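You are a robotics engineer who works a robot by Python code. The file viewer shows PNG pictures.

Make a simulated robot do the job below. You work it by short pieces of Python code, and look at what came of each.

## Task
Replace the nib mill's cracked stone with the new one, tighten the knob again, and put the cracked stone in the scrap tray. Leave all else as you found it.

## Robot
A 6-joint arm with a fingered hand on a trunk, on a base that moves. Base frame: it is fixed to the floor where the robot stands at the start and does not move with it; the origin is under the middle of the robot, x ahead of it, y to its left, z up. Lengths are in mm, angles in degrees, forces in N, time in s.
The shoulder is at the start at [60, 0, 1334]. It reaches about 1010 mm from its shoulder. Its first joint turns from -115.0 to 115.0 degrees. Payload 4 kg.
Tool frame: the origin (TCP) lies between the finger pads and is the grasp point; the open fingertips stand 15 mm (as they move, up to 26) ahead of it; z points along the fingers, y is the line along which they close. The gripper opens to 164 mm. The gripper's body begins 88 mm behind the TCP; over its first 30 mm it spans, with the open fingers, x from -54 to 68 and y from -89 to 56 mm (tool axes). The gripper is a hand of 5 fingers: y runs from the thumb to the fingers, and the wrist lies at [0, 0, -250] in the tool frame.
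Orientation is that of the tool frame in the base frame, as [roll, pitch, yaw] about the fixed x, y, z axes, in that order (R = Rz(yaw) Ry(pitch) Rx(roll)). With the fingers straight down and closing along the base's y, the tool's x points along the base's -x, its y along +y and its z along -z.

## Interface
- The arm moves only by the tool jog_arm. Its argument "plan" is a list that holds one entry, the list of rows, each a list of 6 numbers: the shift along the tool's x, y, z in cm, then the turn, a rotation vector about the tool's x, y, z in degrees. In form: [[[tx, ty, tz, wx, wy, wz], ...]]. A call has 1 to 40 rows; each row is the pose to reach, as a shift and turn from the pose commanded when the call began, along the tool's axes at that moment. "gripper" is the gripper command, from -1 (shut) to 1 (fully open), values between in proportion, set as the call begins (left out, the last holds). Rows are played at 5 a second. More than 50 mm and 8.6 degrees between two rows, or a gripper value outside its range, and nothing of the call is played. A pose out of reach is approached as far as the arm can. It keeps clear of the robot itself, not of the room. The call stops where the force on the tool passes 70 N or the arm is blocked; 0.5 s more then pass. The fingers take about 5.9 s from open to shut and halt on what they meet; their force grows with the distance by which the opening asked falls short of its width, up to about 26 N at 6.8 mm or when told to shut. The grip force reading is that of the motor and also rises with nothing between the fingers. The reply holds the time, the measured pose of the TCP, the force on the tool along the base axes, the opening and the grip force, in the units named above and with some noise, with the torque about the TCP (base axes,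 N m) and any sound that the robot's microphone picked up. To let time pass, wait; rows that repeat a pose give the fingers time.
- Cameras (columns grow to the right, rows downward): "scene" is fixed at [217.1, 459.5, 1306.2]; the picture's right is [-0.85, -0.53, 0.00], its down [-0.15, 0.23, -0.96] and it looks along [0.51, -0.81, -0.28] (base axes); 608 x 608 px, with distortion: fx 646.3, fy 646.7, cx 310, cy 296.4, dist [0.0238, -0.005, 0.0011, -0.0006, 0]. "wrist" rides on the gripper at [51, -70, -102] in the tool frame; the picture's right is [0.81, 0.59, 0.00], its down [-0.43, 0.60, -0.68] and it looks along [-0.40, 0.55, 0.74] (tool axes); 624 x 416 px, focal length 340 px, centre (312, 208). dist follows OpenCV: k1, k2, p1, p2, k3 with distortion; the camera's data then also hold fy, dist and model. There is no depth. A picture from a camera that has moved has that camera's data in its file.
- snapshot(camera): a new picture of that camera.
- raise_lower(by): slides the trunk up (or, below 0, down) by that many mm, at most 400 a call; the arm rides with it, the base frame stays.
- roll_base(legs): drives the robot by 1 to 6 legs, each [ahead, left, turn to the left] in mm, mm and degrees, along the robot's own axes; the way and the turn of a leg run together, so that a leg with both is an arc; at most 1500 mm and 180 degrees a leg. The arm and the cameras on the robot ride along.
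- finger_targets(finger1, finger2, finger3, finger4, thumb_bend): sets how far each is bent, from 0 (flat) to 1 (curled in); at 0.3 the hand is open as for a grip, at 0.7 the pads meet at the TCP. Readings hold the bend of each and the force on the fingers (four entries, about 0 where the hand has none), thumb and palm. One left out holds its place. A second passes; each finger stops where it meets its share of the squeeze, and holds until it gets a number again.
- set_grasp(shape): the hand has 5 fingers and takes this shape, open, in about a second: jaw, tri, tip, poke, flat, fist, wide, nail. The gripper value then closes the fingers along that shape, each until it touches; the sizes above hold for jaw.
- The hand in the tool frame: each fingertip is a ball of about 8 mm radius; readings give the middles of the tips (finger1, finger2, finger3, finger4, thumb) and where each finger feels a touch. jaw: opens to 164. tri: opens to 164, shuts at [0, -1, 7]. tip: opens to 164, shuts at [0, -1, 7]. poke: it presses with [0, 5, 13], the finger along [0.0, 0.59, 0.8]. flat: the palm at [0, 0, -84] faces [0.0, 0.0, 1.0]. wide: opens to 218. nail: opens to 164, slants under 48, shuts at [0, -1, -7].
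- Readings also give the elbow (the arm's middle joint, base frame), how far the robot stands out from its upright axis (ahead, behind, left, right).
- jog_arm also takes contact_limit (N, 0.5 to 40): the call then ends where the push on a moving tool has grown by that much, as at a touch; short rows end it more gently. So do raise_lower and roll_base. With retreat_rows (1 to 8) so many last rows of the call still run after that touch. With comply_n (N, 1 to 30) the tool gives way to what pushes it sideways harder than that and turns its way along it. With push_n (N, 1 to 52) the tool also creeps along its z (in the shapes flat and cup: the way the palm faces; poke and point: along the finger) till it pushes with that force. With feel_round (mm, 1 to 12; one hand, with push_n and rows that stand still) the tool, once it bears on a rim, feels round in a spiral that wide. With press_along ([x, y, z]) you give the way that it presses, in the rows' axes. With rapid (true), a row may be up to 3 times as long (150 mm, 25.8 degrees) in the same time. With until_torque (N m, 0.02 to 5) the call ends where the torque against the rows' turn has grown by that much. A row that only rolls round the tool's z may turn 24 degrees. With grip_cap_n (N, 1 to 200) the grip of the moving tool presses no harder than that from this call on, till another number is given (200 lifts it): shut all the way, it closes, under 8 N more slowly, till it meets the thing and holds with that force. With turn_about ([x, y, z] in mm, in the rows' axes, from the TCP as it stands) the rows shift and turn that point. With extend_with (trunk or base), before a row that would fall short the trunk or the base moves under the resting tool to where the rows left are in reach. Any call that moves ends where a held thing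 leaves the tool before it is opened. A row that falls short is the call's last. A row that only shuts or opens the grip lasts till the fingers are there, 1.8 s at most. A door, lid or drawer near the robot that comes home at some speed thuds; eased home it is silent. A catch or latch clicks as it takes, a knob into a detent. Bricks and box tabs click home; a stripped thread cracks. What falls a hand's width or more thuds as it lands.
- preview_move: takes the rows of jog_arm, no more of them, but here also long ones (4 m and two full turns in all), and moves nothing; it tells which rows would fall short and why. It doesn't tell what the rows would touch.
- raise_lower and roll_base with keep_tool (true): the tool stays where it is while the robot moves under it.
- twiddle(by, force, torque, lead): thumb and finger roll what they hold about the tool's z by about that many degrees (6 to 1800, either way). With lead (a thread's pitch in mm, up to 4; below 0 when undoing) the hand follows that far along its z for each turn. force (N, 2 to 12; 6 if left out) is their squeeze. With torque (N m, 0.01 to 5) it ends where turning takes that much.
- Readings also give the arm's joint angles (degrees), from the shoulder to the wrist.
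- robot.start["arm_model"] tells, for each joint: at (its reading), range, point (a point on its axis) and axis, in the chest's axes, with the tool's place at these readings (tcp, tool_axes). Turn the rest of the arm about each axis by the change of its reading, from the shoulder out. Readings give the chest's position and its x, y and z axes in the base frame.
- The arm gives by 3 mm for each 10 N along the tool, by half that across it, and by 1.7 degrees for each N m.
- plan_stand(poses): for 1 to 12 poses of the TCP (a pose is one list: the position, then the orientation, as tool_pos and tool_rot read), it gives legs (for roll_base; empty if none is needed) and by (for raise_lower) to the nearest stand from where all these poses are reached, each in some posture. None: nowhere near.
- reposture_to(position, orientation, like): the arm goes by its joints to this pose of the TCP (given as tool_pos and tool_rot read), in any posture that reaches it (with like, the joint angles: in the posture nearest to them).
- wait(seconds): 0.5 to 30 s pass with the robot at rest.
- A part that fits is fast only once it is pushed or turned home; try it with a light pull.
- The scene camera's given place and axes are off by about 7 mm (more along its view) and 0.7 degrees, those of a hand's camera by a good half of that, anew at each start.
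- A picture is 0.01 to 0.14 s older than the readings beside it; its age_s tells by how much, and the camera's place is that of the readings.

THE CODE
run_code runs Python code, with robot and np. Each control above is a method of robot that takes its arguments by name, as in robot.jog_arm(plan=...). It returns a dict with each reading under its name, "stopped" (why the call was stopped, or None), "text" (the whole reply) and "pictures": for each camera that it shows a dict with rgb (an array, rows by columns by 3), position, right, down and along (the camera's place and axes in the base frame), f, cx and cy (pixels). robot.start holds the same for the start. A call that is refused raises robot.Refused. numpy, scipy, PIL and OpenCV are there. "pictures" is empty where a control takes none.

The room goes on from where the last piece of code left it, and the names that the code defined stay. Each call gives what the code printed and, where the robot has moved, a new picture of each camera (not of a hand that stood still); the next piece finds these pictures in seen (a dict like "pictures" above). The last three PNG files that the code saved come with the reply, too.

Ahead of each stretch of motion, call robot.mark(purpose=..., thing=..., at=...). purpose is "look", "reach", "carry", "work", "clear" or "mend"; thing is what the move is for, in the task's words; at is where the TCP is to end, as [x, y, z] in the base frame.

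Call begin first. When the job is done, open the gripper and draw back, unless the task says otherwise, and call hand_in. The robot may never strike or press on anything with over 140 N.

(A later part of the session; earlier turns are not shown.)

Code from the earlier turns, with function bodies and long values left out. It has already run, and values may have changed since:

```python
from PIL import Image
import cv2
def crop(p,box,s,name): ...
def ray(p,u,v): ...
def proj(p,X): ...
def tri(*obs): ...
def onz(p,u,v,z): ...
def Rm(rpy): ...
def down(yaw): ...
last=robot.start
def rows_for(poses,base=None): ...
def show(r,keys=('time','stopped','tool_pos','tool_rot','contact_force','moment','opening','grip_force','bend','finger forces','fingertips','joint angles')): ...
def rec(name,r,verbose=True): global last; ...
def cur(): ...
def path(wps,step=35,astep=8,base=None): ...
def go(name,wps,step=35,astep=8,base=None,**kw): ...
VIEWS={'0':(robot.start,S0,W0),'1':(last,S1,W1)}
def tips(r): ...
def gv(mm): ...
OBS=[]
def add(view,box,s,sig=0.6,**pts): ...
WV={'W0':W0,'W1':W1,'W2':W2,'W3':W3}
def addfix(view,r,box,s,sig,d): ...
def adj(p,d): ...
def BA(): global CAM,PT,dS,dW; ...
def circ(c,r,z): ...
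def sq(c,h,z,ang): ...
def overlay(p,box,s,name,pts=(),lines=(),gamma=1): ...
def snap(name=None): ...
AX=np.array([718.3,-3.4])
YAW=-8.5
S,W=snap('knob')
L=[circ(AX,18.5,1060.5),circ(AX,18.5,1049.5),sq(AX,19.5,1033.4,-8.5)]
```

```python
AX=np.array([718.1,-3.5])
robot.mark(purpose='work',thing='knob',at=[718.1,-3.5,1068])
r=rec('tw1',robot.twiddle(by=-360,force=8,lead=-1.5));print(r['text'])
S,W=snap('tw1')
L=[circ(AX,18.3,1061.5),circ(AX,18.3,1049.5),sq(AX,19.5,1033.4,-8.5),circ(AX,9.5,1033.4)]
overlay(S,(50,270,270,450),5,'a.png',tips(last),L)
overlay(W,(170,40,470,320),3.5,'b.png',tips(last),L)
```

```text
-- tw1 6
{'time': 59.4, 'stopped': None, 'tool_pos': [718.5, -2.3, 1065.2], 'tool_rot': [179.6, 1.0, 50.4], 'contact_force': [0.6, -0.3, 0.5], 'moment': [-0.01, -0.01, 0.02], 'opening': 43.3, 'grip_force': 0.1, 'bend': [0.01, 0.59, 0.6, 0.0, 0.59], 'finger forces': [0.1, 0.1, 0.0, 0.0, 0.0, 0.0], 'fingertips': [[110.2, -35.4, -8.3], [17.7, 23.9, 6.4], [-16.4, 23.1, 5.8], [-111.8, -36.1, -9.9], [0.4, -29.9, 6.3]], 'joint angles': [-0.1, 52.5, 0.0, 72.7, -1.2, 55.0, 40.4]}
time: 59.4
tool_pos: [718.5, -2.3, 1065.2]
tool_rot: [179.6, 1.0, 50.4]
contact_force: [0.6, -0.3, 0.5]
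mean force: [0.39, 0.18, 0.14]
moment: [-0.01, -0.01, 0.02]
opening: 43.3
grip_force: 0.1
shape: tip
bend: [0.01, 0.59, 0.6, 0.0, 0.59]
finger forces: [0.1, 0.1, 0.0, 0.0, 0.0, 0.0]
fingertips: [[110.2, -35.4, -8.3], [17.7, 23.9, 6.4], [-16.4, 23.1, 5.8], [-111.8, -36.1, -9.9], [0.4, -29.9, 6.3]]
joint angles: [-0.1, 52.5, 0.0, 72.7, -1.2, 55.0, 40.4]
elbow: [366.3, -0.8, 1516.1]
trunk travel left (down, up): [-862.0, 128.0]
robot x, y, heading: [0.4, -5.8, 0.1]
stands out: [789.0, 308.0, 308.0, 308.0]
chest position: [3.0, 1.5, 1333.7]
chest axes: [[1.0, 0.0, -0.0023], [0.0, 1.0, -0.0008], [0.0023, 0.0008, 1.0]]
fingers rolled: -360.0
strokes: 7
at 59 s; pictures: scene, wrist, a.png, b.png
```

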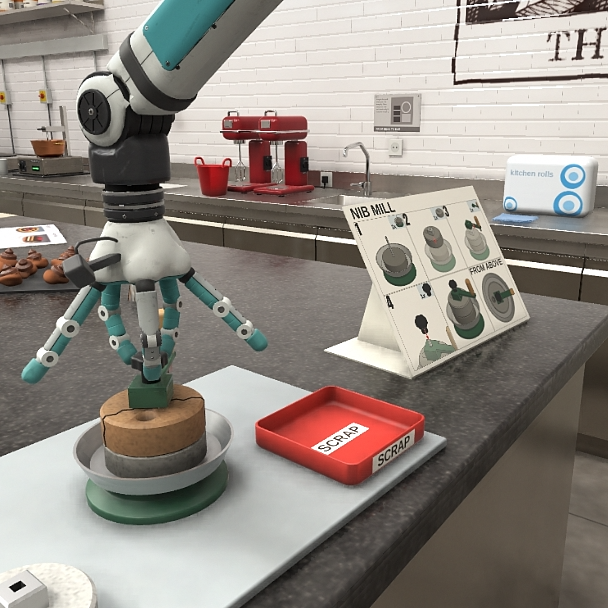

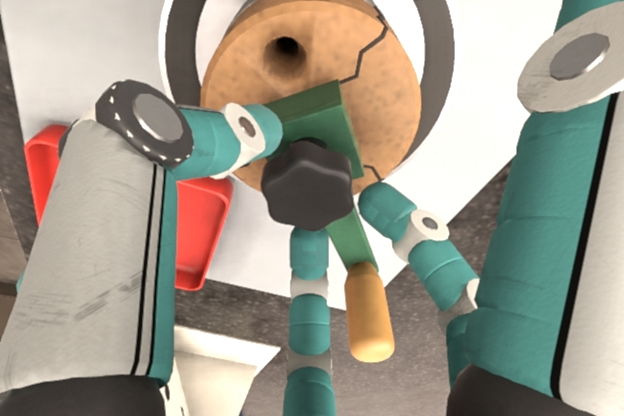

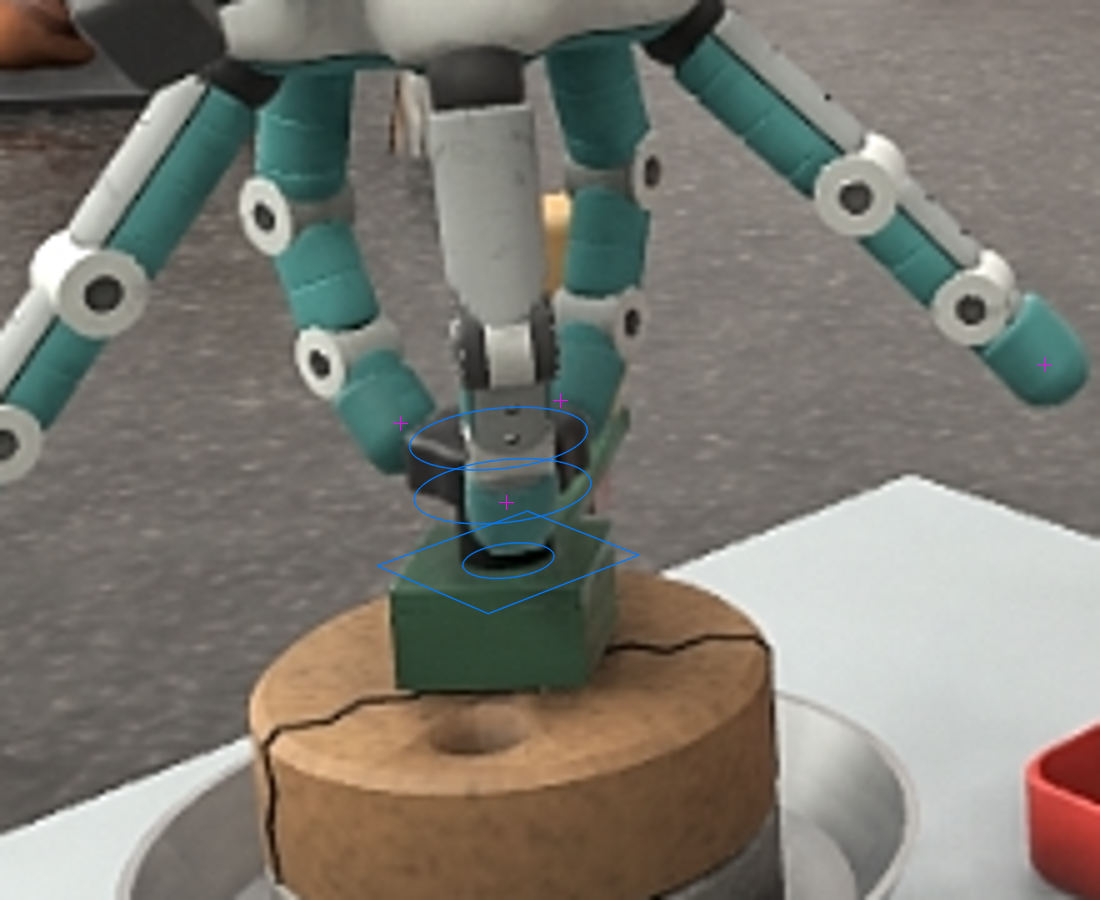

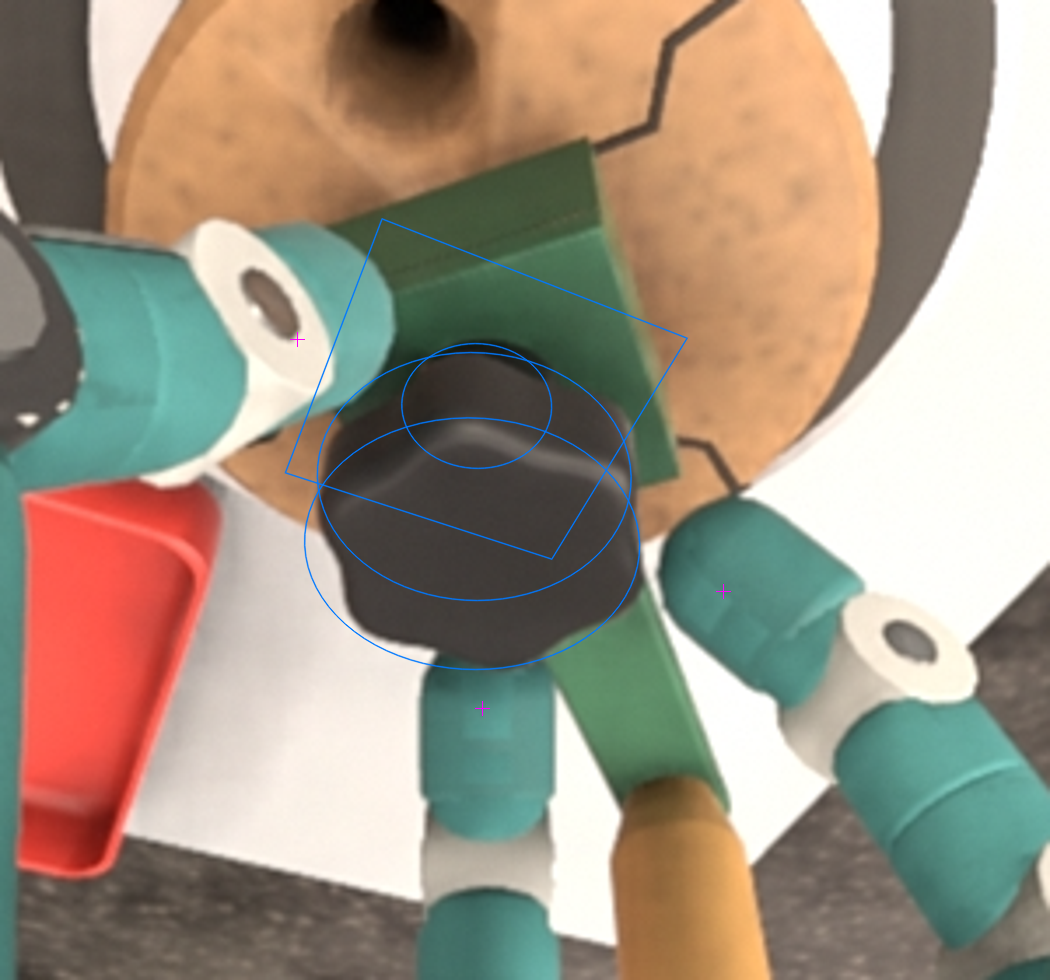

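```python
a=VIEWS['3'][1]['rgb'].astype(float);b=VIEWS['tw1'][1]['rgb'].astype(float)
d=np.clip(128+2*(b-a),0,255).astype(np.uint8)
crop({'rgb':d},(50,380,300,540),4,'a.png')
# knuckle radius
p,R=cur()
def onplane(c,u,v,p0,n):
    o,d=ray(c,u,v);return o+d*((p0-o)@n)/(d@n)
for nm,uv,az,side in [('f2 mid',(262,215),54,1),('f2 dist',(318,362),54,1),('f4 mid',(853,198),198,-1),('f4 dist',(970,310),198,-1)]:
    n=R.apply([-np.sin(np.radians(az)),np.cos(np.radians(az)),0])
    for off in (-10,10):
        X=onplane(S,50+uv[0]/5,270+uv[1]/5,p+n*off,n);t=R.inv().apply(X-p-n*off);print(nm,off,np.hypot(*t[:2]).round(1),t[2].round(1))
Ct=onz(W,170+604/3.5,40+226/3.5,1033.3);Dt=onz(W,170+680/3.5,40+477/3.5,1033.3)
print(Ct,Dt,np.degrees(np.arctan2(*(Dt-Ct)[1::-1])))
pts=[(472,428),(617,465),(641,590),(503,668),(352,622),(333,505)]
for z in (1061.5,1062.5,1063.5):
    Q=np.array([onz(W,170+u/3.5,40+w/3.5,z) for u,w in pts]);print(z,Q.mean(0),np.linalg.norm(Q-Q.mean(0),axis=1).round(1))
L=[circ(AX,54.5,1007),circ(AX,54.5,975),circ(AX,85,965),circ(AX,80,911)]
overlay(S,(50,330,270,540),4.5,'b.png',lines=L)
overlay(CAM['S'],(50,330,270,540),4.5,'c.png',lines=L)
```

```text
f2 mid -10 56.3 -39.4
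f2 mid 10 84.1 -29.1
f2 dist -10 42.8 -8.3
f2 dist 10 69.9 3.5
f4 mid -10 77.9 -44.7
f4 mid 10 80.6 -51.0
f4 dist -10 101.3 -19.0
f4 dist 10 103.4 -26.1
[ 726.2   24.1 1033.3] [ 747.    -7.4 1033.3] -56.562520607751914
1061.5 [ 719.46666667   -2.65       1061.5       ] [16.5 18.1 18.4 18.6 19.  17.4]
1062.5 [ 719.25         -1.81666667 1062.5       ] [16.4 17.9 18.2 18.4 18.8 17.2]
1063.5 [ 7.19083333e+02 -9.66666667e-01  1.06350000e+03] [16.2 17.7 17.9 18.3 18.6 17. ]
at 59 s; pictures: a.png, b.png, c.png
```

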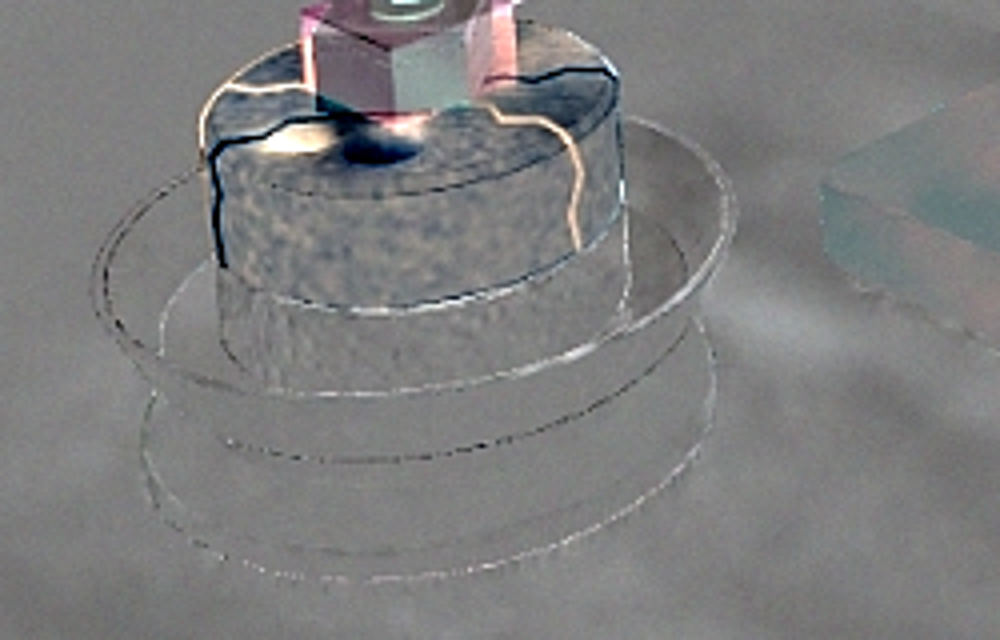

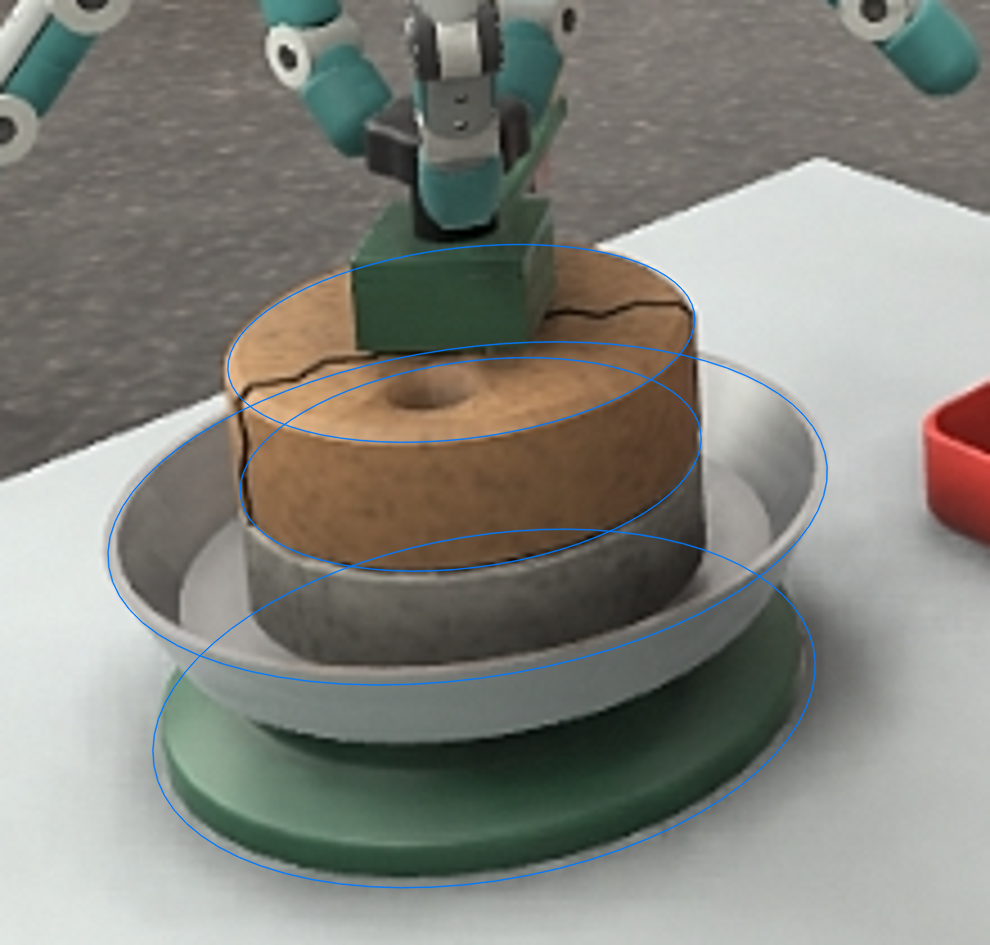

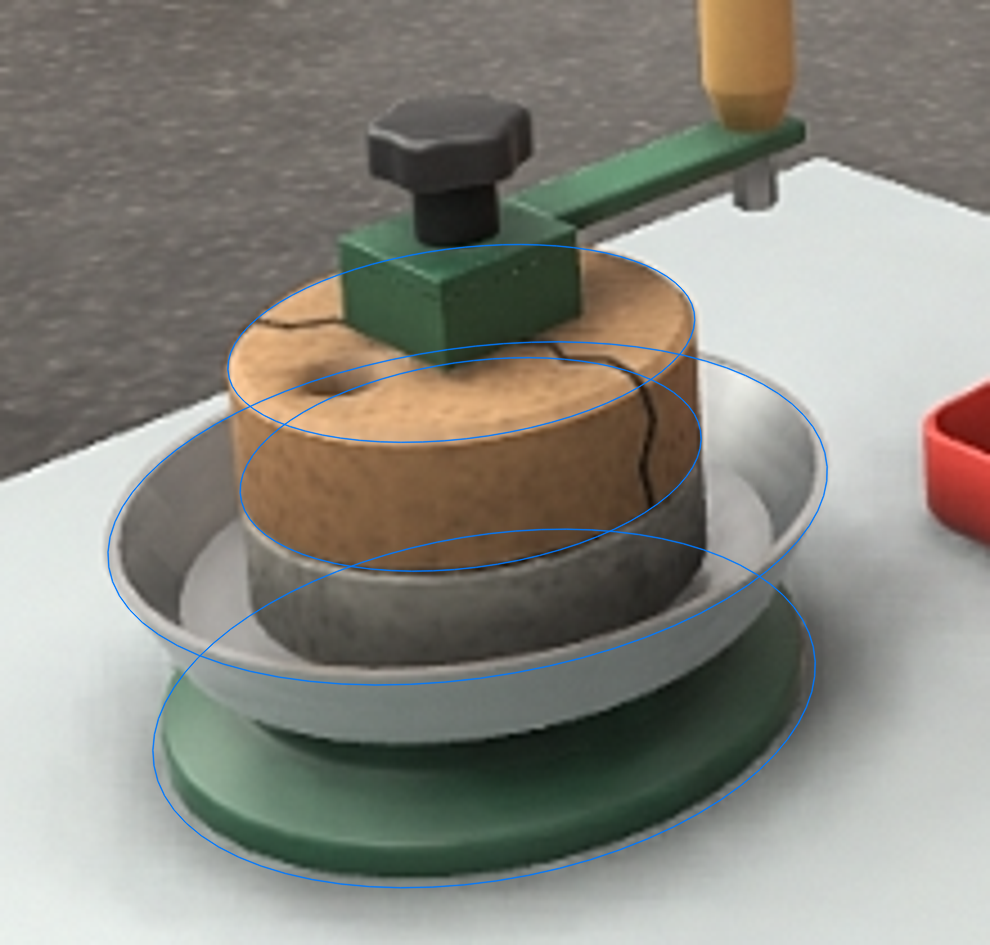

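```python
def avgsnap(cam,n=8):
    ps=[robot.snapshot(camera=cam)['pictures'][cam] for i in range(n)]
    q=dict(ps[0]);q['rgb']=np.mean([p['rgb'] for p in ps],0).round().astype(np.uint8);return adj(q,dS if cam=='scene' else dW)
Sa=avgsnap('scene')
Sb=dict(CAM['S']);Sb['rgb']=np.mean([VIEWS[k][1]['rgb'] for k in '0123'],0).round().astype(np.uint8)
def unwrap(c,ax,r,zs,angs):
    A,Z=np.meshgrid(np.radians(angs),zs)
    X=np.stack([ax[0]+r*np.cos(A),ax[1]+r*np.sin(A),Z],-1).reshape(-1,3)
    uv=(proj(c,X)-.5).reshape(*A.shape,2).astype(np.float32)
    return cv2.remap(c['rgb'].mean(2).astype(np.float32),uv[...,0],uv[...,1],cv2.INTER_CUBIC)
def lowrot(ca,cb,zs=np.arange(971,957,-.5),save=None):
    angs=np.arange(70,205,.5)
    U=[unwrap(c,AX,54.5,zs,angs) for c in (ca,cb)]
    U=[u-cv2.GaussianBlur(u,(0,0),sigmaX=10,sigmaY=.1) for u in U]
    sc=[]
    for k in range(-180,181):
        a,b=(U[0][:,:len(angs)-k],U[1][:,k:]) if k>=0 else (U[0][:,-k:],U[1][:,:k])
        sc.append((round(float(np.corrcoef(a.ravel(),b.ravel())[0,1]),2),k*.5))
    if save: Image.fromarray(np.clip(128+12*np.vstack(U),0,255).astype(np.uint8)).resize((1080,8*len(zs))).save(save)
    return sorted(sc)[::-1][:6]
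print('lower',lowrot(Sb,Sa,save='a.png'));print('upper',lowrot(Sb,Sa,np.arange(1003,980,-.5)))
ims=[np.array(Image.fromarray(c['rgb']).crop((122,340,182,400)).resize((600,600),Image.BICUBIC)) for c in (Sb,Sa)]
im=(255*(np.hstack(ims)/255.)**.6).astype(np.uint8)
for y in range(100,500,50): im[y,::4]=(255,0,0)
Image.fromarray(im).save('b.png')
```

```text
lower [(0.8, 1.5), (0.79, 1.0), (0.71, 2.0), (0.69, 0.5), (0.54, 2.5), (0.52, 0.0)]
upper [(0.77, 42.0), (0.77, 41.5), (0.65, 42.5), (0.65, 41.0), (0.45, 43.0), (0.45, 40.5)]
at 59 s; pictures: a.png, b.png
```

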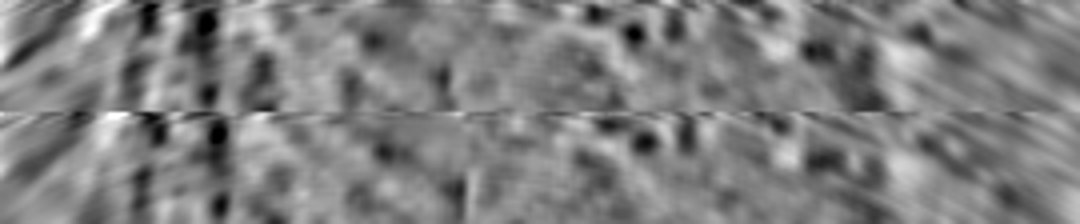

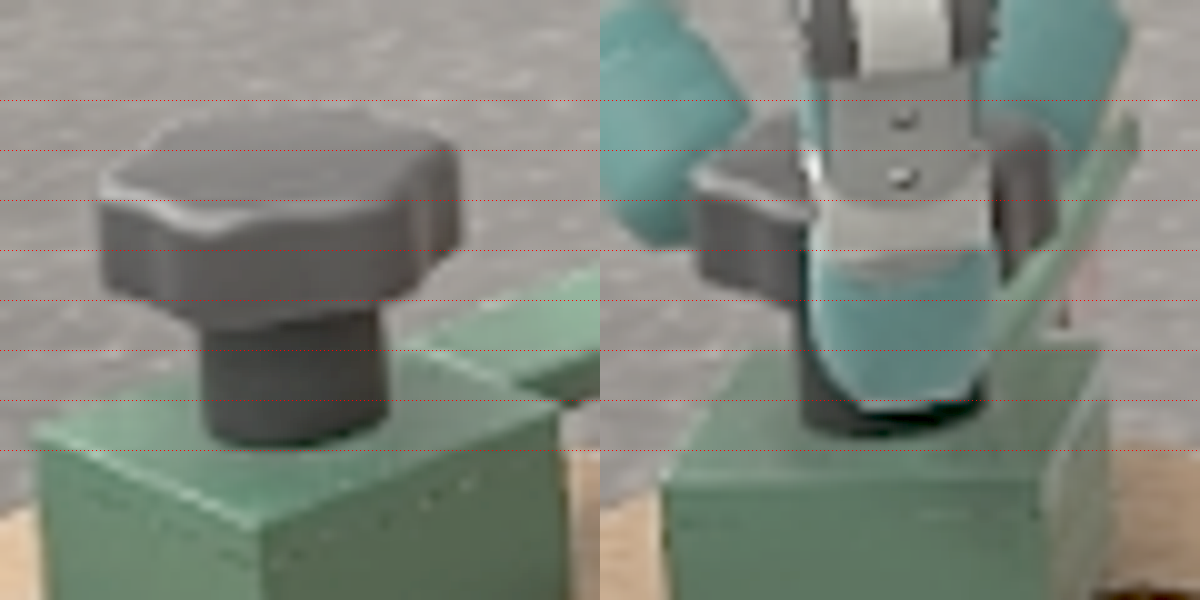

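```python
import time;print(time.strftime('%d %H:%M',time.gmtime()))
AX=np.array([718.4,-3.5])
r=go('back',[([*AX,1064.3],down(-10))])
r=rec('tw2',robot.twiddle(by=-480,force=6,lead=-1.25));print(r['text'])
S,W=snap('tw2')
Sa=avgsnap('scene')
print('lower',lowrot(Sb,Sa));print('upper',lowrot(Sb,Sa,np.arange(1003,980,-.5)))
def cmpknob(Sa,name='b.png'):
    ims=[np.array(Image.fromarray(c['rgb']).crop((122,335,182,400)).resize((600,650),Image.BICUBIC)) for c in (Sb,Sa)]
    im=(255*(np.hstack(ims)/255.)**.6).astype(np.uint8)
    for y in range(100,550,50): im[y,::4]=(255,0,0)
    Image.fromarray(im).save(name)
cmpknob(Sa)
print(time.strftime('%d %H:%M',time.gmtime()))
```

```text
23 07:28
-- back 7
{'time': 61.4, 'stopped': None, 'tool_pos': [718.4, -2.7, 1064.0], 'tool_rot': [180.0, -0.3, -10.0], 'contact_force': [-0.1, -0.4, -0.5], 'moment': [0.0, 0.02, 0.02], 'opening': 43.3, 'grip_force': 0.1, 'bend': [0.0, 0.59, 0.6, 0.0, 0.59], 'finger forces': [0.0, 0.0, 0.0, 0.0, 0.1, 0.1], 'fingertips': [[113.2, -37.3, -10.9], [17.7, 23.9, 6.4], [-16.4, 23.1, 5.8], [-112.8, -36.5, -10.8], [0.4, -29.9, 6.3]], 'joint angles': [0.3, 52.2, 0.0, 73.3, -0.1, 54.1, 99.7]}
-- tw2 8
{'time': 110.0, 'stopped': None, 'tool_pos': [719.2, -1.9, 1065.9], 'tool_rot': [-179.7, 0.4, 109.9], 'contact_force': [0.3, -0.7, 0.2], 'moment': [-0.02, -0.02, 0.02], 'opening': 40.8, 'grip_force': 0.1, 'bend': [0.09, 0.6, 0.6, 0.0, 0.6], 'finger forces': [0.0, 0.0, 0.1, 0.0, 0.1, 0.1], 'fingertips': [[109.7, -35.0, -7.6], [17.1, 23.1, 7.3], [-17.4, 23.0, 7.2], [-110.4, -36.2, -8.8], [-0.5, -28.4, 7.1]], 'joint angles': [0.1, 52.3, 0.0, 72.8, -0.7, 54.9, -19.5]}
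time: 110.0
tool_pos: [719.2, -1.9, 1065.9]
tool_rot: [-179.7, 0.4, 109.9]
contact_force: [0.3, -0.7, 0.2]
mean force: [-0.24, -0.44, -0.25]
moment: [-0.02, -0.02, 0.02]
opening: 40.8
grip_force: 0.1
shape: tip
bend: [0.09, 0.6, 0.6, 0.0, 0.6]
finger forces: [0.0, 0.0, 0.1, 0.0, 0.1, 0.1]
fingertips: [[109.7, -35.0, -7.6], [17.1, 23.1, 7.3], [-17.4, 23.0, 7.2], [-110.4, -36.2, -8.8], [-0.5, -28.4, 7.1]]
joint angles: [0.1, 52.3, 0.0, 72.8, -0.7, 54.9, -19.5]
elbow: [366.0, 0.9, 1522.0]
trunk travel left (down, up): [-862.0, 128.0]
robot x, y, heading: [0.4, -5.8, 0.1]
stands out: [788.0, 308.0, 308.0, 308.0]
chest position: [3.0, 1.5, 1333.8]
chest axes: [[1.0, 0.0, -0.0022], [0.0, 1.0, -0.0008], [0.0022, 0.0008, 1.0]]
fingers rolled: -480.0
strokes: 7
lower [(0.75, 2.0), (0.7, 2.5), (0.7, 1.5), (0.58, 1.0), (0.57, 3.0), (0.42, 0.5)]
upper [(0.82, -68.0), (0.79, 88.0), (0.78, -67.5), (0.74, 88.5), (0.72, 87.5), (0.72, -68.5)]
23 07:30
at 110 s; pictures: scene, wrist, b.png
```

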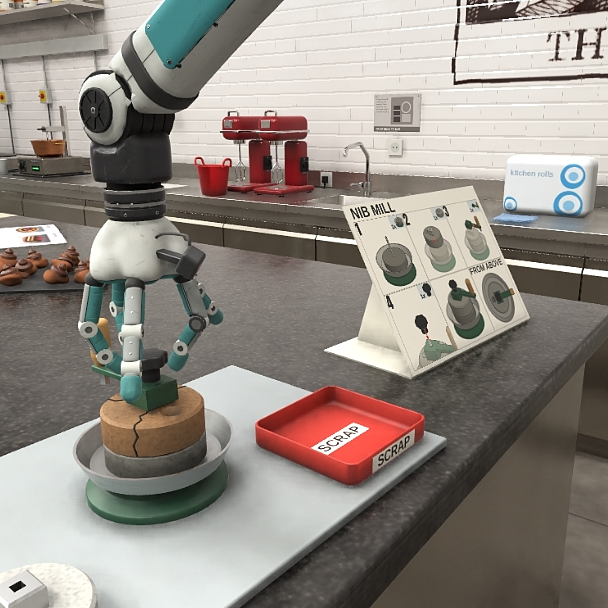

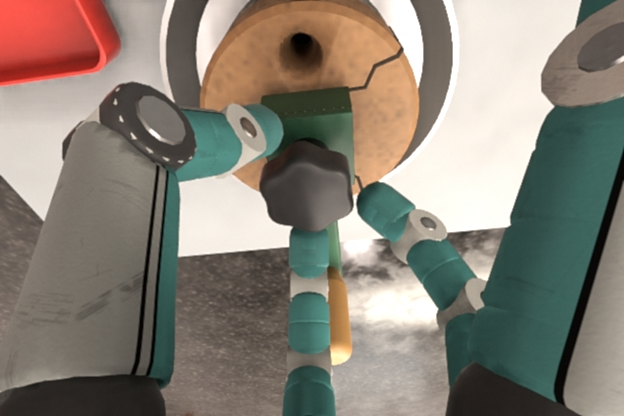

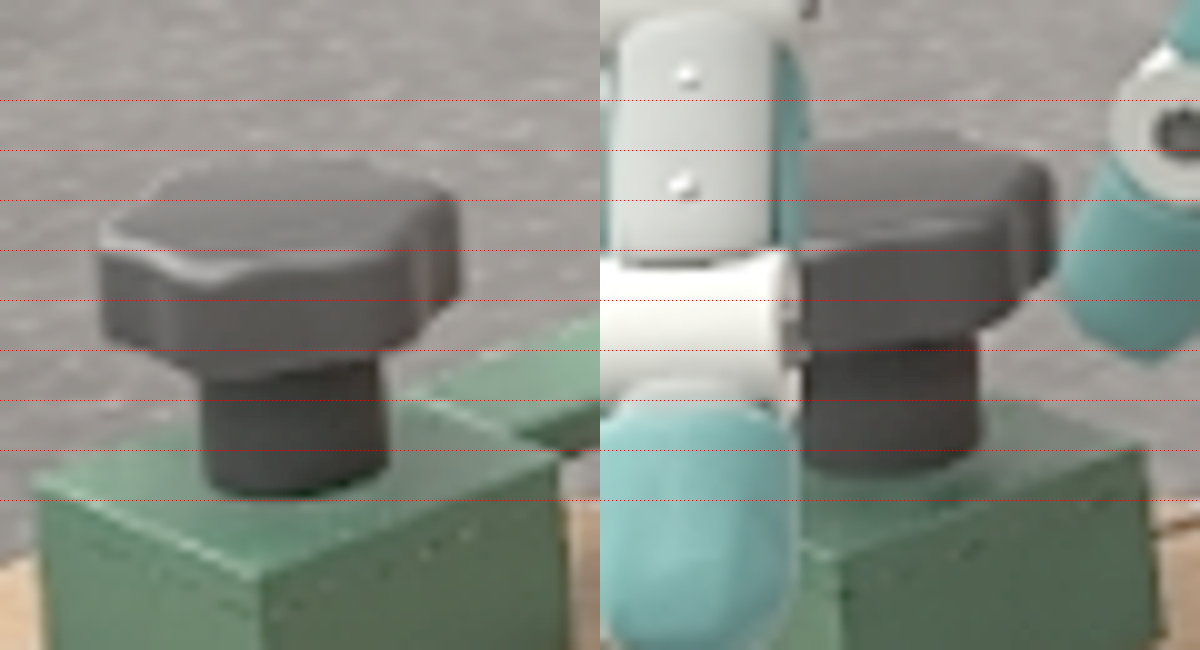

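```python
def fing(name,b,**kw):
    b=[b]*5 if np.isscalar(b) else b
    return rec(name,robot.finger_targets(finger1=b[0],finger2=b[1],finger3=b[2],finger4=b[3],thumb_bend=b[4]),**kw)
def spin(name,deg,dz=0,per=20,**kw):
    # deg>0: counter-clockwise seen from above; dz>0: up (mm)
    n=int(np.ceil(abs(deg)/per))
    rows=[[0,0,-dz/10*i/n,0,0,-deg*i/n] for i in range(1,n+1)]
    return rec(name,robot.jog_arm(plan=[rows],**kw))
r=fing('grip',0.65);print(r['text'])
```

```text
-- grip 9
{'time': 111.3, 'stopped': None, 'tool_pos': [716.4, -1.5, 1065.8], 'tool_rot': [-179.7, 0.4, 109.8], 'contact_force': [-3.9, -0.8, 1.6], 'moment': [0.02, -0.18, 0.0], 'opening': 50.9, 'grip_force': 21.1, 'bend': [0.39, 0.61, 0.61, 0.35, 0.64], 'finger forces': [0.0, 10.5, 10.8, 0.1, 21.4, 0.0], 'fingertips': [[66.1, -21.1, 12.0], [13.8, 20.6, 8.9], [-13.3, 20.0, 9.1], [-72.7, -23.6, 11.8], [-0.3, -20.8, 6.6]], 'joint angles': [0.1, 52.3, 0.0, 73.0, -0.6, 54.8, -19.6]}
time: 111.3
tool_pos: [716.4, -1.5, 1065.8]
tool_rot: [-179.7, 0.4, 109.8]
contact_force: [-3.9, -0.8, 1.6]
mean force: [-1.96, -0.59, 1.33]
moment: [0.02, -0.18, 0.0]
opening: 50.9
grip_force: 21.1
shape: fingers
bend: [0.39, 0.61, 0.61, 0.35, 0.64]
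finger forces: [0.0, 10.5, 10.8, 0.1, 21.4, 0.0]
fingertips: [[66.1, -21.1, 12.0], [13.8, 20.6, 8.9], [-13.3, 20.0, 9.1], [-72.7, -23.6, 11.8], [-0.3, -20.8, 6.6]]
touch: [-, [11.6, 14.3, 9.4], [-10.6, 15.8, 8.8], -, [0.4, -15.3, 8.5]]
joint angles: [0.1, 52.3, 0.0, 73.0, -0.6, 54.8, -19.6]
elbow: [366.0, 0.9, 1522.0]
trunk travel left (down, up): [-862.0, 128.0]
robot x, y, heading: [0.3, -5.8, 0.1]
stands out: [781.0, 308.0, 308.0, 308.0]
chest position: [1.9, 0.8, 1334.1]
chest axes: [[1.0, -0.0001, -0.0016], [0.0001, 1.0, -0.0007], [0.0016, 0.0007, 1.0]]
at 111 s; pictures: scene, wrist
```

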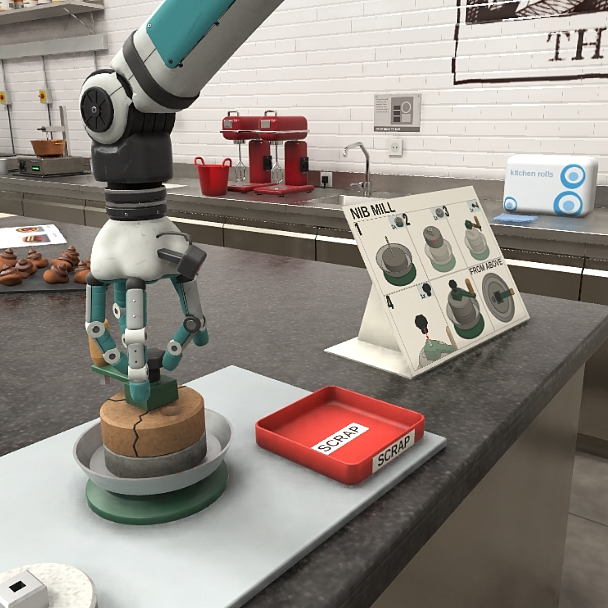

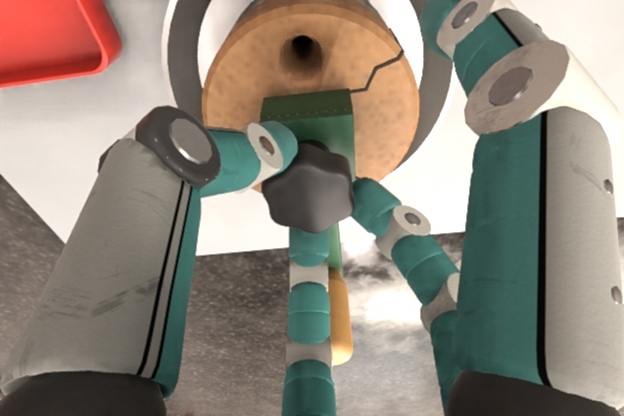

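```python
r=fing('grip',[0.625,0.625,0.625,0.625,0.622]);print(r['text'])
if min(r['bend'])<0.6:
    r=rec('w',robot.wait(seconds=0.5));print(r['text'])
```

```text
-- grip 10
{'time': 112.6, 'stopped': None, 'tool_pos': [717.8, -1.8, 1067.1], 'tool_rot': [-179.7, 0.6, 109.9], 'contact_force': [-0.5, 0.3, 0.3], 'moment': [-0.01, -0.03, -0.05], 'opening': 14.3, 'grip_force': 0.5, 'bend': [0.62, 0.62, 0.62, 0.58, 0.62], 'finger forces': [0.0, 0.2, 0.4, 0.1, 0.4, 0.0], 'fingertips': [[24.3, -7.6, 6.7], [14.8, 19.9, 7.9], [-15.3, 19.6, 6.8], [-28.8, -10.2, 9.7], [-0.7, -25.3, 7.4]], 'joint angles': [0.0, 52.3, 0.0, 72.9, -0.7, 54.9, -19.5]}
time: 112.6
tool_pos: [717.8, -1.8, 1067.1]
tool_rot: [-179.7, 0.6, 109.9]
contact_force: [-0.5, 0.3, 0.3]
mean force: [-0.65, -0.48, 0.34]
moment: [-0.01, -0.03, -0.05]
opening: 14.3
grip_force: 0.5
shape: fingers
bend: [0.62, 0.62, 0.62, 0.58, 0.62]
finger forces: [0.0, 0.2, 0.4, 0.1, 0.4, 0.0]
fingertips: [[24.3, -7.6, 6.7], [14.8, 19.9, 7.9], [-15.3, 19.6, 6.8], [-28.8, -10.2, 9.7], [-0.7, -25.3, 7.4]]
touch: [-, -, [-10.4, 15.1, 7.7], -, [-1.1, -17.5, 7.9]]
joint angles: [0.0, 52.3, 0.0, 72.9, -0.7, 54.9, -19.5]
elbow: [366.0, 0.9, 1522.0]
trunk travel left (down, up): [-862.0, 128.0]
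robot x, y, heading: [0.4, -5.8, 0.1]
stands out: [785.0, 308.0, 308.0, 308.0]
chest position: [2.4, 1.7, 1334.1]
chest axes: [[1.0, 0.0, -0.0022], [0.0, 1.0, -0.0008], [0.0022, 0.0008, 1.0]]
-- w 11
{'time': 113.1, 'stopped': None, 'tool_pos': [717.9, -1.9, 1067.1], 'tool_rot': [-179.7, 0.6, 109.9], 'contact_force': [-0.4, -0.9, 1.0], 'moment': [0.02, 0.0, -0.04], 'opening': 14.2, 'grip_force': 1.3, 'bend': [0.62, 0.62, 0.62, 0.61, 0.62], 'finger forces': [0.1, 0.1, 1.5, 0.2, 1.2, 0.1], 'fingertips': [[24.3, -7.6, 6.7], [14.8, 19.9, 7.9], [-14.8, 19.1, 7.1], [-23.5, -8.1, 6.8], [-0.5, -24.3, 5.9]], 'joint angles': [0.0, 52.3, 0.0, 72.9, -0.7, 54.8, -19.5]}
time: 113.1
tool_pos: [717.9, -1.9, 1067.1]
tool_rot: [-179.7, 0.6, 109.9]
contact_force: [-0.4, -0.9, 1.0]
mean force: [0.46, -0.1, 0.29]
moment: [0.02, 0.0, -0.04]
opening: 14.2
grip_force: 1.3
shape: fingers
bend: [0.62, 0.62, 0.62, 0.61, 0.62]
finger forces: [0.1, 0.1, 1.5, 0.2, 1.2, 0.1]
fingertips: [[24.3, -7.6, 6.7], [14.8, 19.9, 7.9], [-14.8, 19.1, 7.1], [-23.5, -8.1, 6.8], [-0.5, -24.3, 5.9]]
touch: [-, -, [-10.8, 13.7, 8.7], -, [-1.2, -18.5, 7.0]]
joint angles: [0.0, 52.3, 0.0, 72.9, -0.7, 54.8, -19.5]
elbow: [366.0, 0.9, 1522.0]
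trunk travel left (down, up): [-862.0, 128.0]
robot x, y, heading: [0.4, -5.8, 0.1]
stands out: [785.0, 308.0, 308.0, 308.0]
chest position: [2.4, 1.7, 1334.0]
chest axes: [[1.0, 0.0, -0.0023], [0.0, 1.0, -0.0008], [0.0023, 0.0008, 1.0]]
at 113 s; pictures: scene, wrist
```

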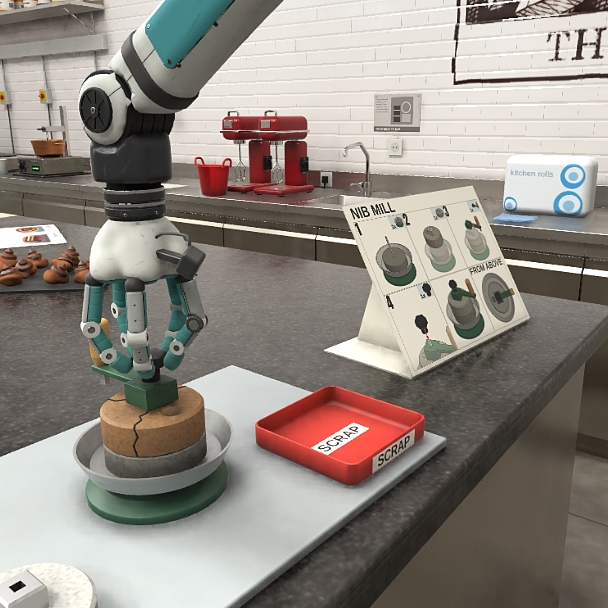

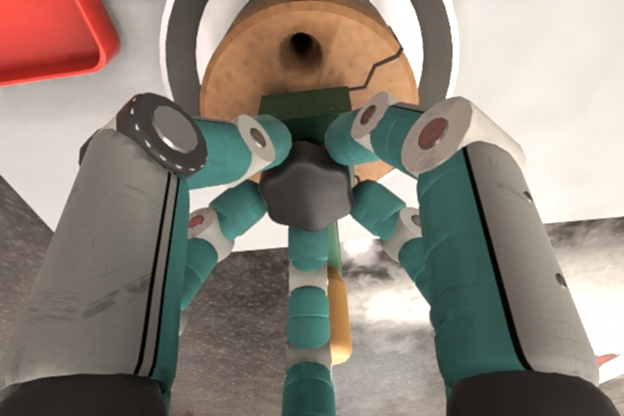

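```python
r=fing('grip',0.637)
if np.hypot(*r['contact_force'][:2])<3.5:
    r=spin('undo',140,dz=0.5,until_torque=0.4)
    print(r['text'])
    r=rec('pull',robot.jog_arm(plan=[[[0,0,-.1*i,0,0,0] for i in (1,2,3)]],contact_limit=3));print(r['text'])
```

```text
-- grip 12
{'time': 114.4, 'stopped': None, 'tool_pos': [717.7, -2.3, 1066.2], 'tool_rot': [-179.6, 0.4, 109.7], 'contact_force': [-2.0, -0.4, -0.3], 'moment': [0.04, -0.02, 0.01], 'opening': 12.7, 'grip_force': 3.7, 'bend': [0.63, 0.62, 0.61, 0.62, 0.63], 'finger forces': [1.6, 1.4, 0.7, 1.4, 2.6, 0.0], 'fingertips': [[22.7, -6.9, 6.7], [14.4, 20.0, 7.2], [-15.3, 20.5, 6.7], [-23.4, -6.9, 7.1], [-0.2, -22.9, 6.7]], 'joint angles': [0.1, 52.3, 0.0, 72.9, -0.6, 54.8, -19.5]}
-- undo 13
{'time': 116.4, 'stopped': None, 'tool_pos': [718.7, -2.6, 1065.7], 'tool_rot': [-179.6, -0.6, -110.1], 'contact_force': [2.6, -1.7, -0.5], 'moment': [0.01, -0.04, -0.04], 'opening': 12.7, 'grip_force': 7.9, 'bend': [0.62, 0.62, 0.62, 0.62, 0.62], 'finger forces': [3.8, 1.0, 2.8, 4.2, 3.9, 0.0], 'fingertips': [[22.8, -7.3, 7.6], [13.8, 21.2, 6.0], [-13.8, 18.7, 7.0], [-22.3, -6.7, 6.8], [-0.1, -22.1, 5.0]], 'joint angles': [0.0, 52.1, 0.0, 73.2, -0.8, 54.5, -159.5]}
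time: 116.4
tool_pos: [718.7, -2.6, 1065.7]
tool_rot: [-179.6, -0.6, -110.1]
contact_force: [2.6, -1.7, -0.5]
moment: [0.01, -0.04, -0.04]
opening: 12.7
grip_force: 7.9
shape: fingers
bend: [0.62, 0.62, 0.62, 0.62, 0.62]
finger forces: [3.8, 1.0, 2.8, 4.2, 3.9, 0.0]
fingertips: [[22.8, -7.3, 7.6], [13.8, 21.2, 6.0], [-13.8, 18.7, 7.0], [-22.3, -6.7, 6.8], [-0.1, -22.1, 5.0]]
touch: [[16.6, -5.1, 7.7], [11.3, 15.7, 6.7], [-9.7, 15.3, 7.1], [-16.6, -4.9, 7.4], [-0.7, -17.0, 6.5]]
joint angles: [0.0, 52.1, 0.0, 73.2, -0.8, 54.5, -159.5]
elbow: [359.8, -0.8, 1520.1]
joints allow a turn about the tool's z of: [330.0, -10.0]
trunk travel left (down, up): [-862.0, 128.0]
robot x, y, heading: [0.5, -5.8, 0.1]
stands out: [791.0, 308.0, 308.0, 308.0]
chest position: [2.8, 1.5, 1334.1]
chest axes: [[1.0, 0.0, -0.0025], [0.0, 1.0, -0.0007], [0.0025, 0.0007, 1.0]]
-- pull 14
{'time': 117.7, 'stopped': "stopped in row 3: the force on the tool changed by as much as was asked; the commanded pose now lies on the row's line, as far along as the tool got", 'tool_pos': [717.9, -3.2, 1067.0], 'tool_rot': [-179.7, -0.5, -110.1], 'contact_force': [1.1, -1.3, 1.0], 'moment': [0.02, 0.0, 0.04], 'opening': 13.2, 'grip_force': 7.2, 'bend': [0.62, 0.63, 0.62, 0.62, 0.63], 'finger forces': [3.4, 2.1, 2.3, 3.4, 3.0, 0.0], 'fingertips': [[22.4, -6.5, 8.7], [13.2, 20.4, 5.9], [-15.6, 18.8, 6.9], [-22.1, -8.0, 8.0], [-0.5, -23.8, 6.7]], 'joint angles': [0.0, 51.9, 0.0, 73.3, -0.8, 54.5, -159.4]}
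time: 117.7
tool_pos: [717.9, -3.2, 1067.0]
tool_rot: [-179.7, -0.5, -110.1]
contact_force: [1.1, -1.3, 1.0]
moment: [0.02, 0.0, 0.04]
opening: 13.2
grip_force: 7.2
shape: fingers
bend: [0.62, 0.63, 0.62, 0.62, 0.63]
finger forces: [3.4, 2.1, 2.3, 3.4, 3.0, 0.0]
fingertips: [[22.4, -6.5, 8.7], [13.2, 20.4, 5.9], [-15.6, 18.8, 6.9], [-22.1, -8.0, 8.0], [-0.5, -23.8, 6.7]]
touch: [[16.6, -4.4, 7.5], [9.1, 14.3, 6.4], [-11.2, 14.1, 7.9], [-16.6, -5.3, 8.1], [-1.2, -17.5, 8.1]]
joint angles: [0.0, 51.9, 0.0, 73.3, -0.8, 54.5, -159.4]
elbow: [363.5, 0.1, 1518.1]
joints allow a turn about the tool's z of: [330.0, -10.0]
trunk travel left (down, up): [-862.0, 128.0]
robot x, y, heading: [0.4, -5.8, 0.1]
stands out: [791.0, 308.0, 308.0, 308.0]
chest position: [2.7, 1.5, 1334.1]
chest axes: [[1.0, 0.0, -0.0025], [0.0, 1.0, -0.0007], [0.0025, 0.0007, 1.0]]
stopped in row 3: the force on the tool changed by as much as was asked; the commanded pose now lies on the row's line, as far along as the tool got
at 118 s; pictures: scene, wrist
```

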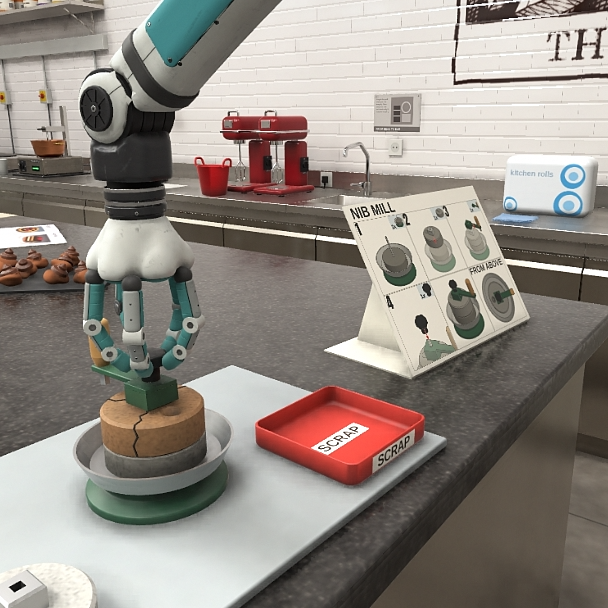

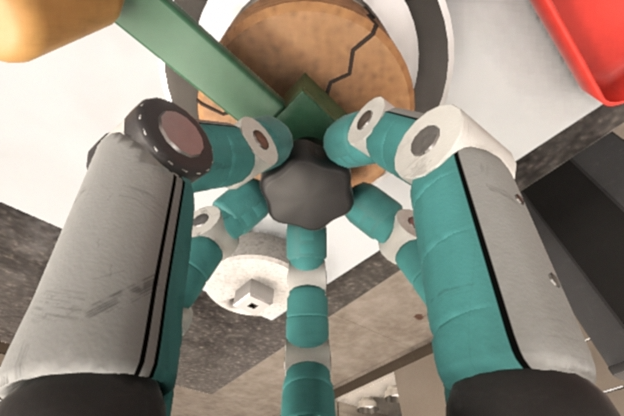

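```python
VIEWS['ns']=(last,seen['scene'],seen['wrist'])
def yawof(r):
    y=r['tool_rot'][2];j=r['joint angles'];ref=90-j[0]-j[6]
    return y+360*round((ref-y)/360)
def spin_to(name,pos,yaw,per=20,**kw):
    p,R=cur();y0=yawof(last);n=int(np.ceil(abs(yaw-y0)/per))
    ps=[(p+(np.array(pos)-p)*i/n,down(y0+(yaw-y0)*i/n)) for i in range(1,n+1)]
    return rec(name,robot.jog_arm(plan=[rows_for(ps)],**kw))
def pull(lim=4,n=5):
    return rec('pull',robot.jog_arm(plan=[[[0,0,-.1*i,0,0,0] for i in range(1,n+1)]],contact_limit=lim))
r=fing('open',0.59)
r=spin_to('back',[718.3,-3.2,1065.8],-50)
r=fing('grip',0.64)
r=spin('undo',300,dz=1.05,until_torque=0.4);print(r['text'][-200:])
r=pull()
S,W=snap();cmpknob(avgsnap('scene',4))
crop(VIEWS['ns'][2],(190,220,310,330),8,'a.png')
```

```text
-- open 15
{'time': 118.7, 'stopped': None, 'tool_pos': [717.9, -2.7, 1067.0], 'tool_rot': [-179.8, -0.6, -110.1], 'contact_force': [0.4, 0.2, 0.7], 'moment': [0.0, -0.02, 0.01], 'opening': 21.5, 'grip_force': 0.1, 'bend': [0.59, 0.59, 0.59, 0.59, 0.59], 'finger forces': [0.1, 0.0, 0.0, 0.0, 0.0, 0.0], 'fingertips': [[30.5, -9.1, 7.0], [18.2, 25.2, 7.4], [-18.1, 25.0, 6.6], [-29.2, -9.2, 7.3], [0.6, -31.3, 6.0]], 'joint angles': [0.0, 52.1, 0.0, 73.0, -0.8, 54.8, -159.4]}
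-- back 16
{'time': 122.3, 'stopped': None, 'tool_pos': [718.8, -1.6, 1068.0], 'tool_rot': [-179.8, 0.3, -50.1], 'contact_force': [0.0, -0.5, 0.7], 'moment': [-0.01, -0.01, -0.02], 'opening': 21.4, 'grip_force': 0.0, 'bend': [0.59, 0.59, 0.59, 0.59, 0.59], 'finger forces': [0.0, 0.0, 0.0, 0.0, 0.0, 0.1], 'fingertips': [[30.5, -9.1, 7.0], [18.2, 25.2, 7.4], [-18.1, 25.0, 6.6], [-29.2, -9.2, 7.3], [0.6, -31.3, 6.0]], 'joint angles': [0.4, 52.3, 0.0, 72.9, 0.4, 54.8, 139.4]}
-- grip 17
{'time': 123.5, 'stopped': None, 'tool_pos': [719.1, -1.3, 1068.0], 'tool_rot': [-179.9, 0.3, -50.0], 'contact_force': [1.8, 1.8, 0.6], 'moment': [-0.03, 0.05, 0.01], 'opening': 11.1, 'grip_force': 23.0, 'bend': [0.63, 0.62, 0.62, 0.62, 0.63], 'finger forces': [8.1, 8.6, 8.7, 9.3, 11.8, 0.0], 'fingertips': [[22.6, -7.3, 6.0], [14.4, 19.1, 7.8], [-14.2, 19.9, 7.5], [-21.4, -7.5, 7.7], [-0.2, -22.1, 6.5]], 'joint angles': [0.4, 52.3, 0.0, 72.7, 0.4, 54.9, 139.4]}
-- undo 18
{'time': 127.0, 'stopped': None, 'tool_pos': [718.5, -2.8, 1067.0], 'tool_rot': [179.8, 0.1, -109.6], 'contact_force': [3.0, -1.5, -0.4], 'moment': [0.1, 0.05, -0.07], 'opening': 11.4, 'grip_force': 22.8, 'bend': [0.63, 0.62, 0.62, 0.62, 0.63], 'finger forces': [8.0, 8.3, 9.1, 9.6, 11.8, 0.0], 'fingertips': [[22.9, -6.9, 6.5], [12.9, 19.8, 8.2], [-15.0, 18.6, 8.0], [-21.4, -7.5, 7.7], [-0.1, -22.2, 6.5]], 'joint angles': [0.4, 52.2, 0.0, 72.8, 0.2, 55.0, -160.9]}
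, 128.0]
robot x, y, heading: [0.5, -5.8, 0.1]
stands out: [793.0, 308.0, 308.0, 308.0]
chest position: [3.5, 0.6, 1333.3]
chest axes: [[1.0, 0.0, -0.0027], [0.0, 1.0, -0.0006], [0.0027, 0.0006, 1.0]]
-- pull 19
{'time': 128.1, 'stopped': "stopped in row 3: the force on the tool changed by as much as was asked; the commanded pose now lies on the row's line, as far along as the tool got", 'tool_pos': [718.5, -2.9, 1067.0], 'tool_rot': [179.7, 0.1, -109.5], 'contact_force': [1.2, -0.8, -0.7], 'moment': [0.04, 0.01, -0.02], 'opening': 11.4, 'grip_force': 23.2, 'bend': [0.63, 0.62, 0.62, 0.62, 0.63], 'finger forces': [7.6, 8.0, 9.2, 9.9, 11.6, 0.0], 'fingertips': [[22.9, -6.9, 6.5], [12.9, 19.8, 8.2], [-15.0, 18.6, 8.0], [-21.4, -7.5, 7.7], [-0.1, -22.2, 6.5]], 'joint angles': [0.4, 52.3, 0.0, 72.6, 0.3, 55.2, -161.1]}
at 128 s; pictures: scene, wrist, b.png, a.png
```

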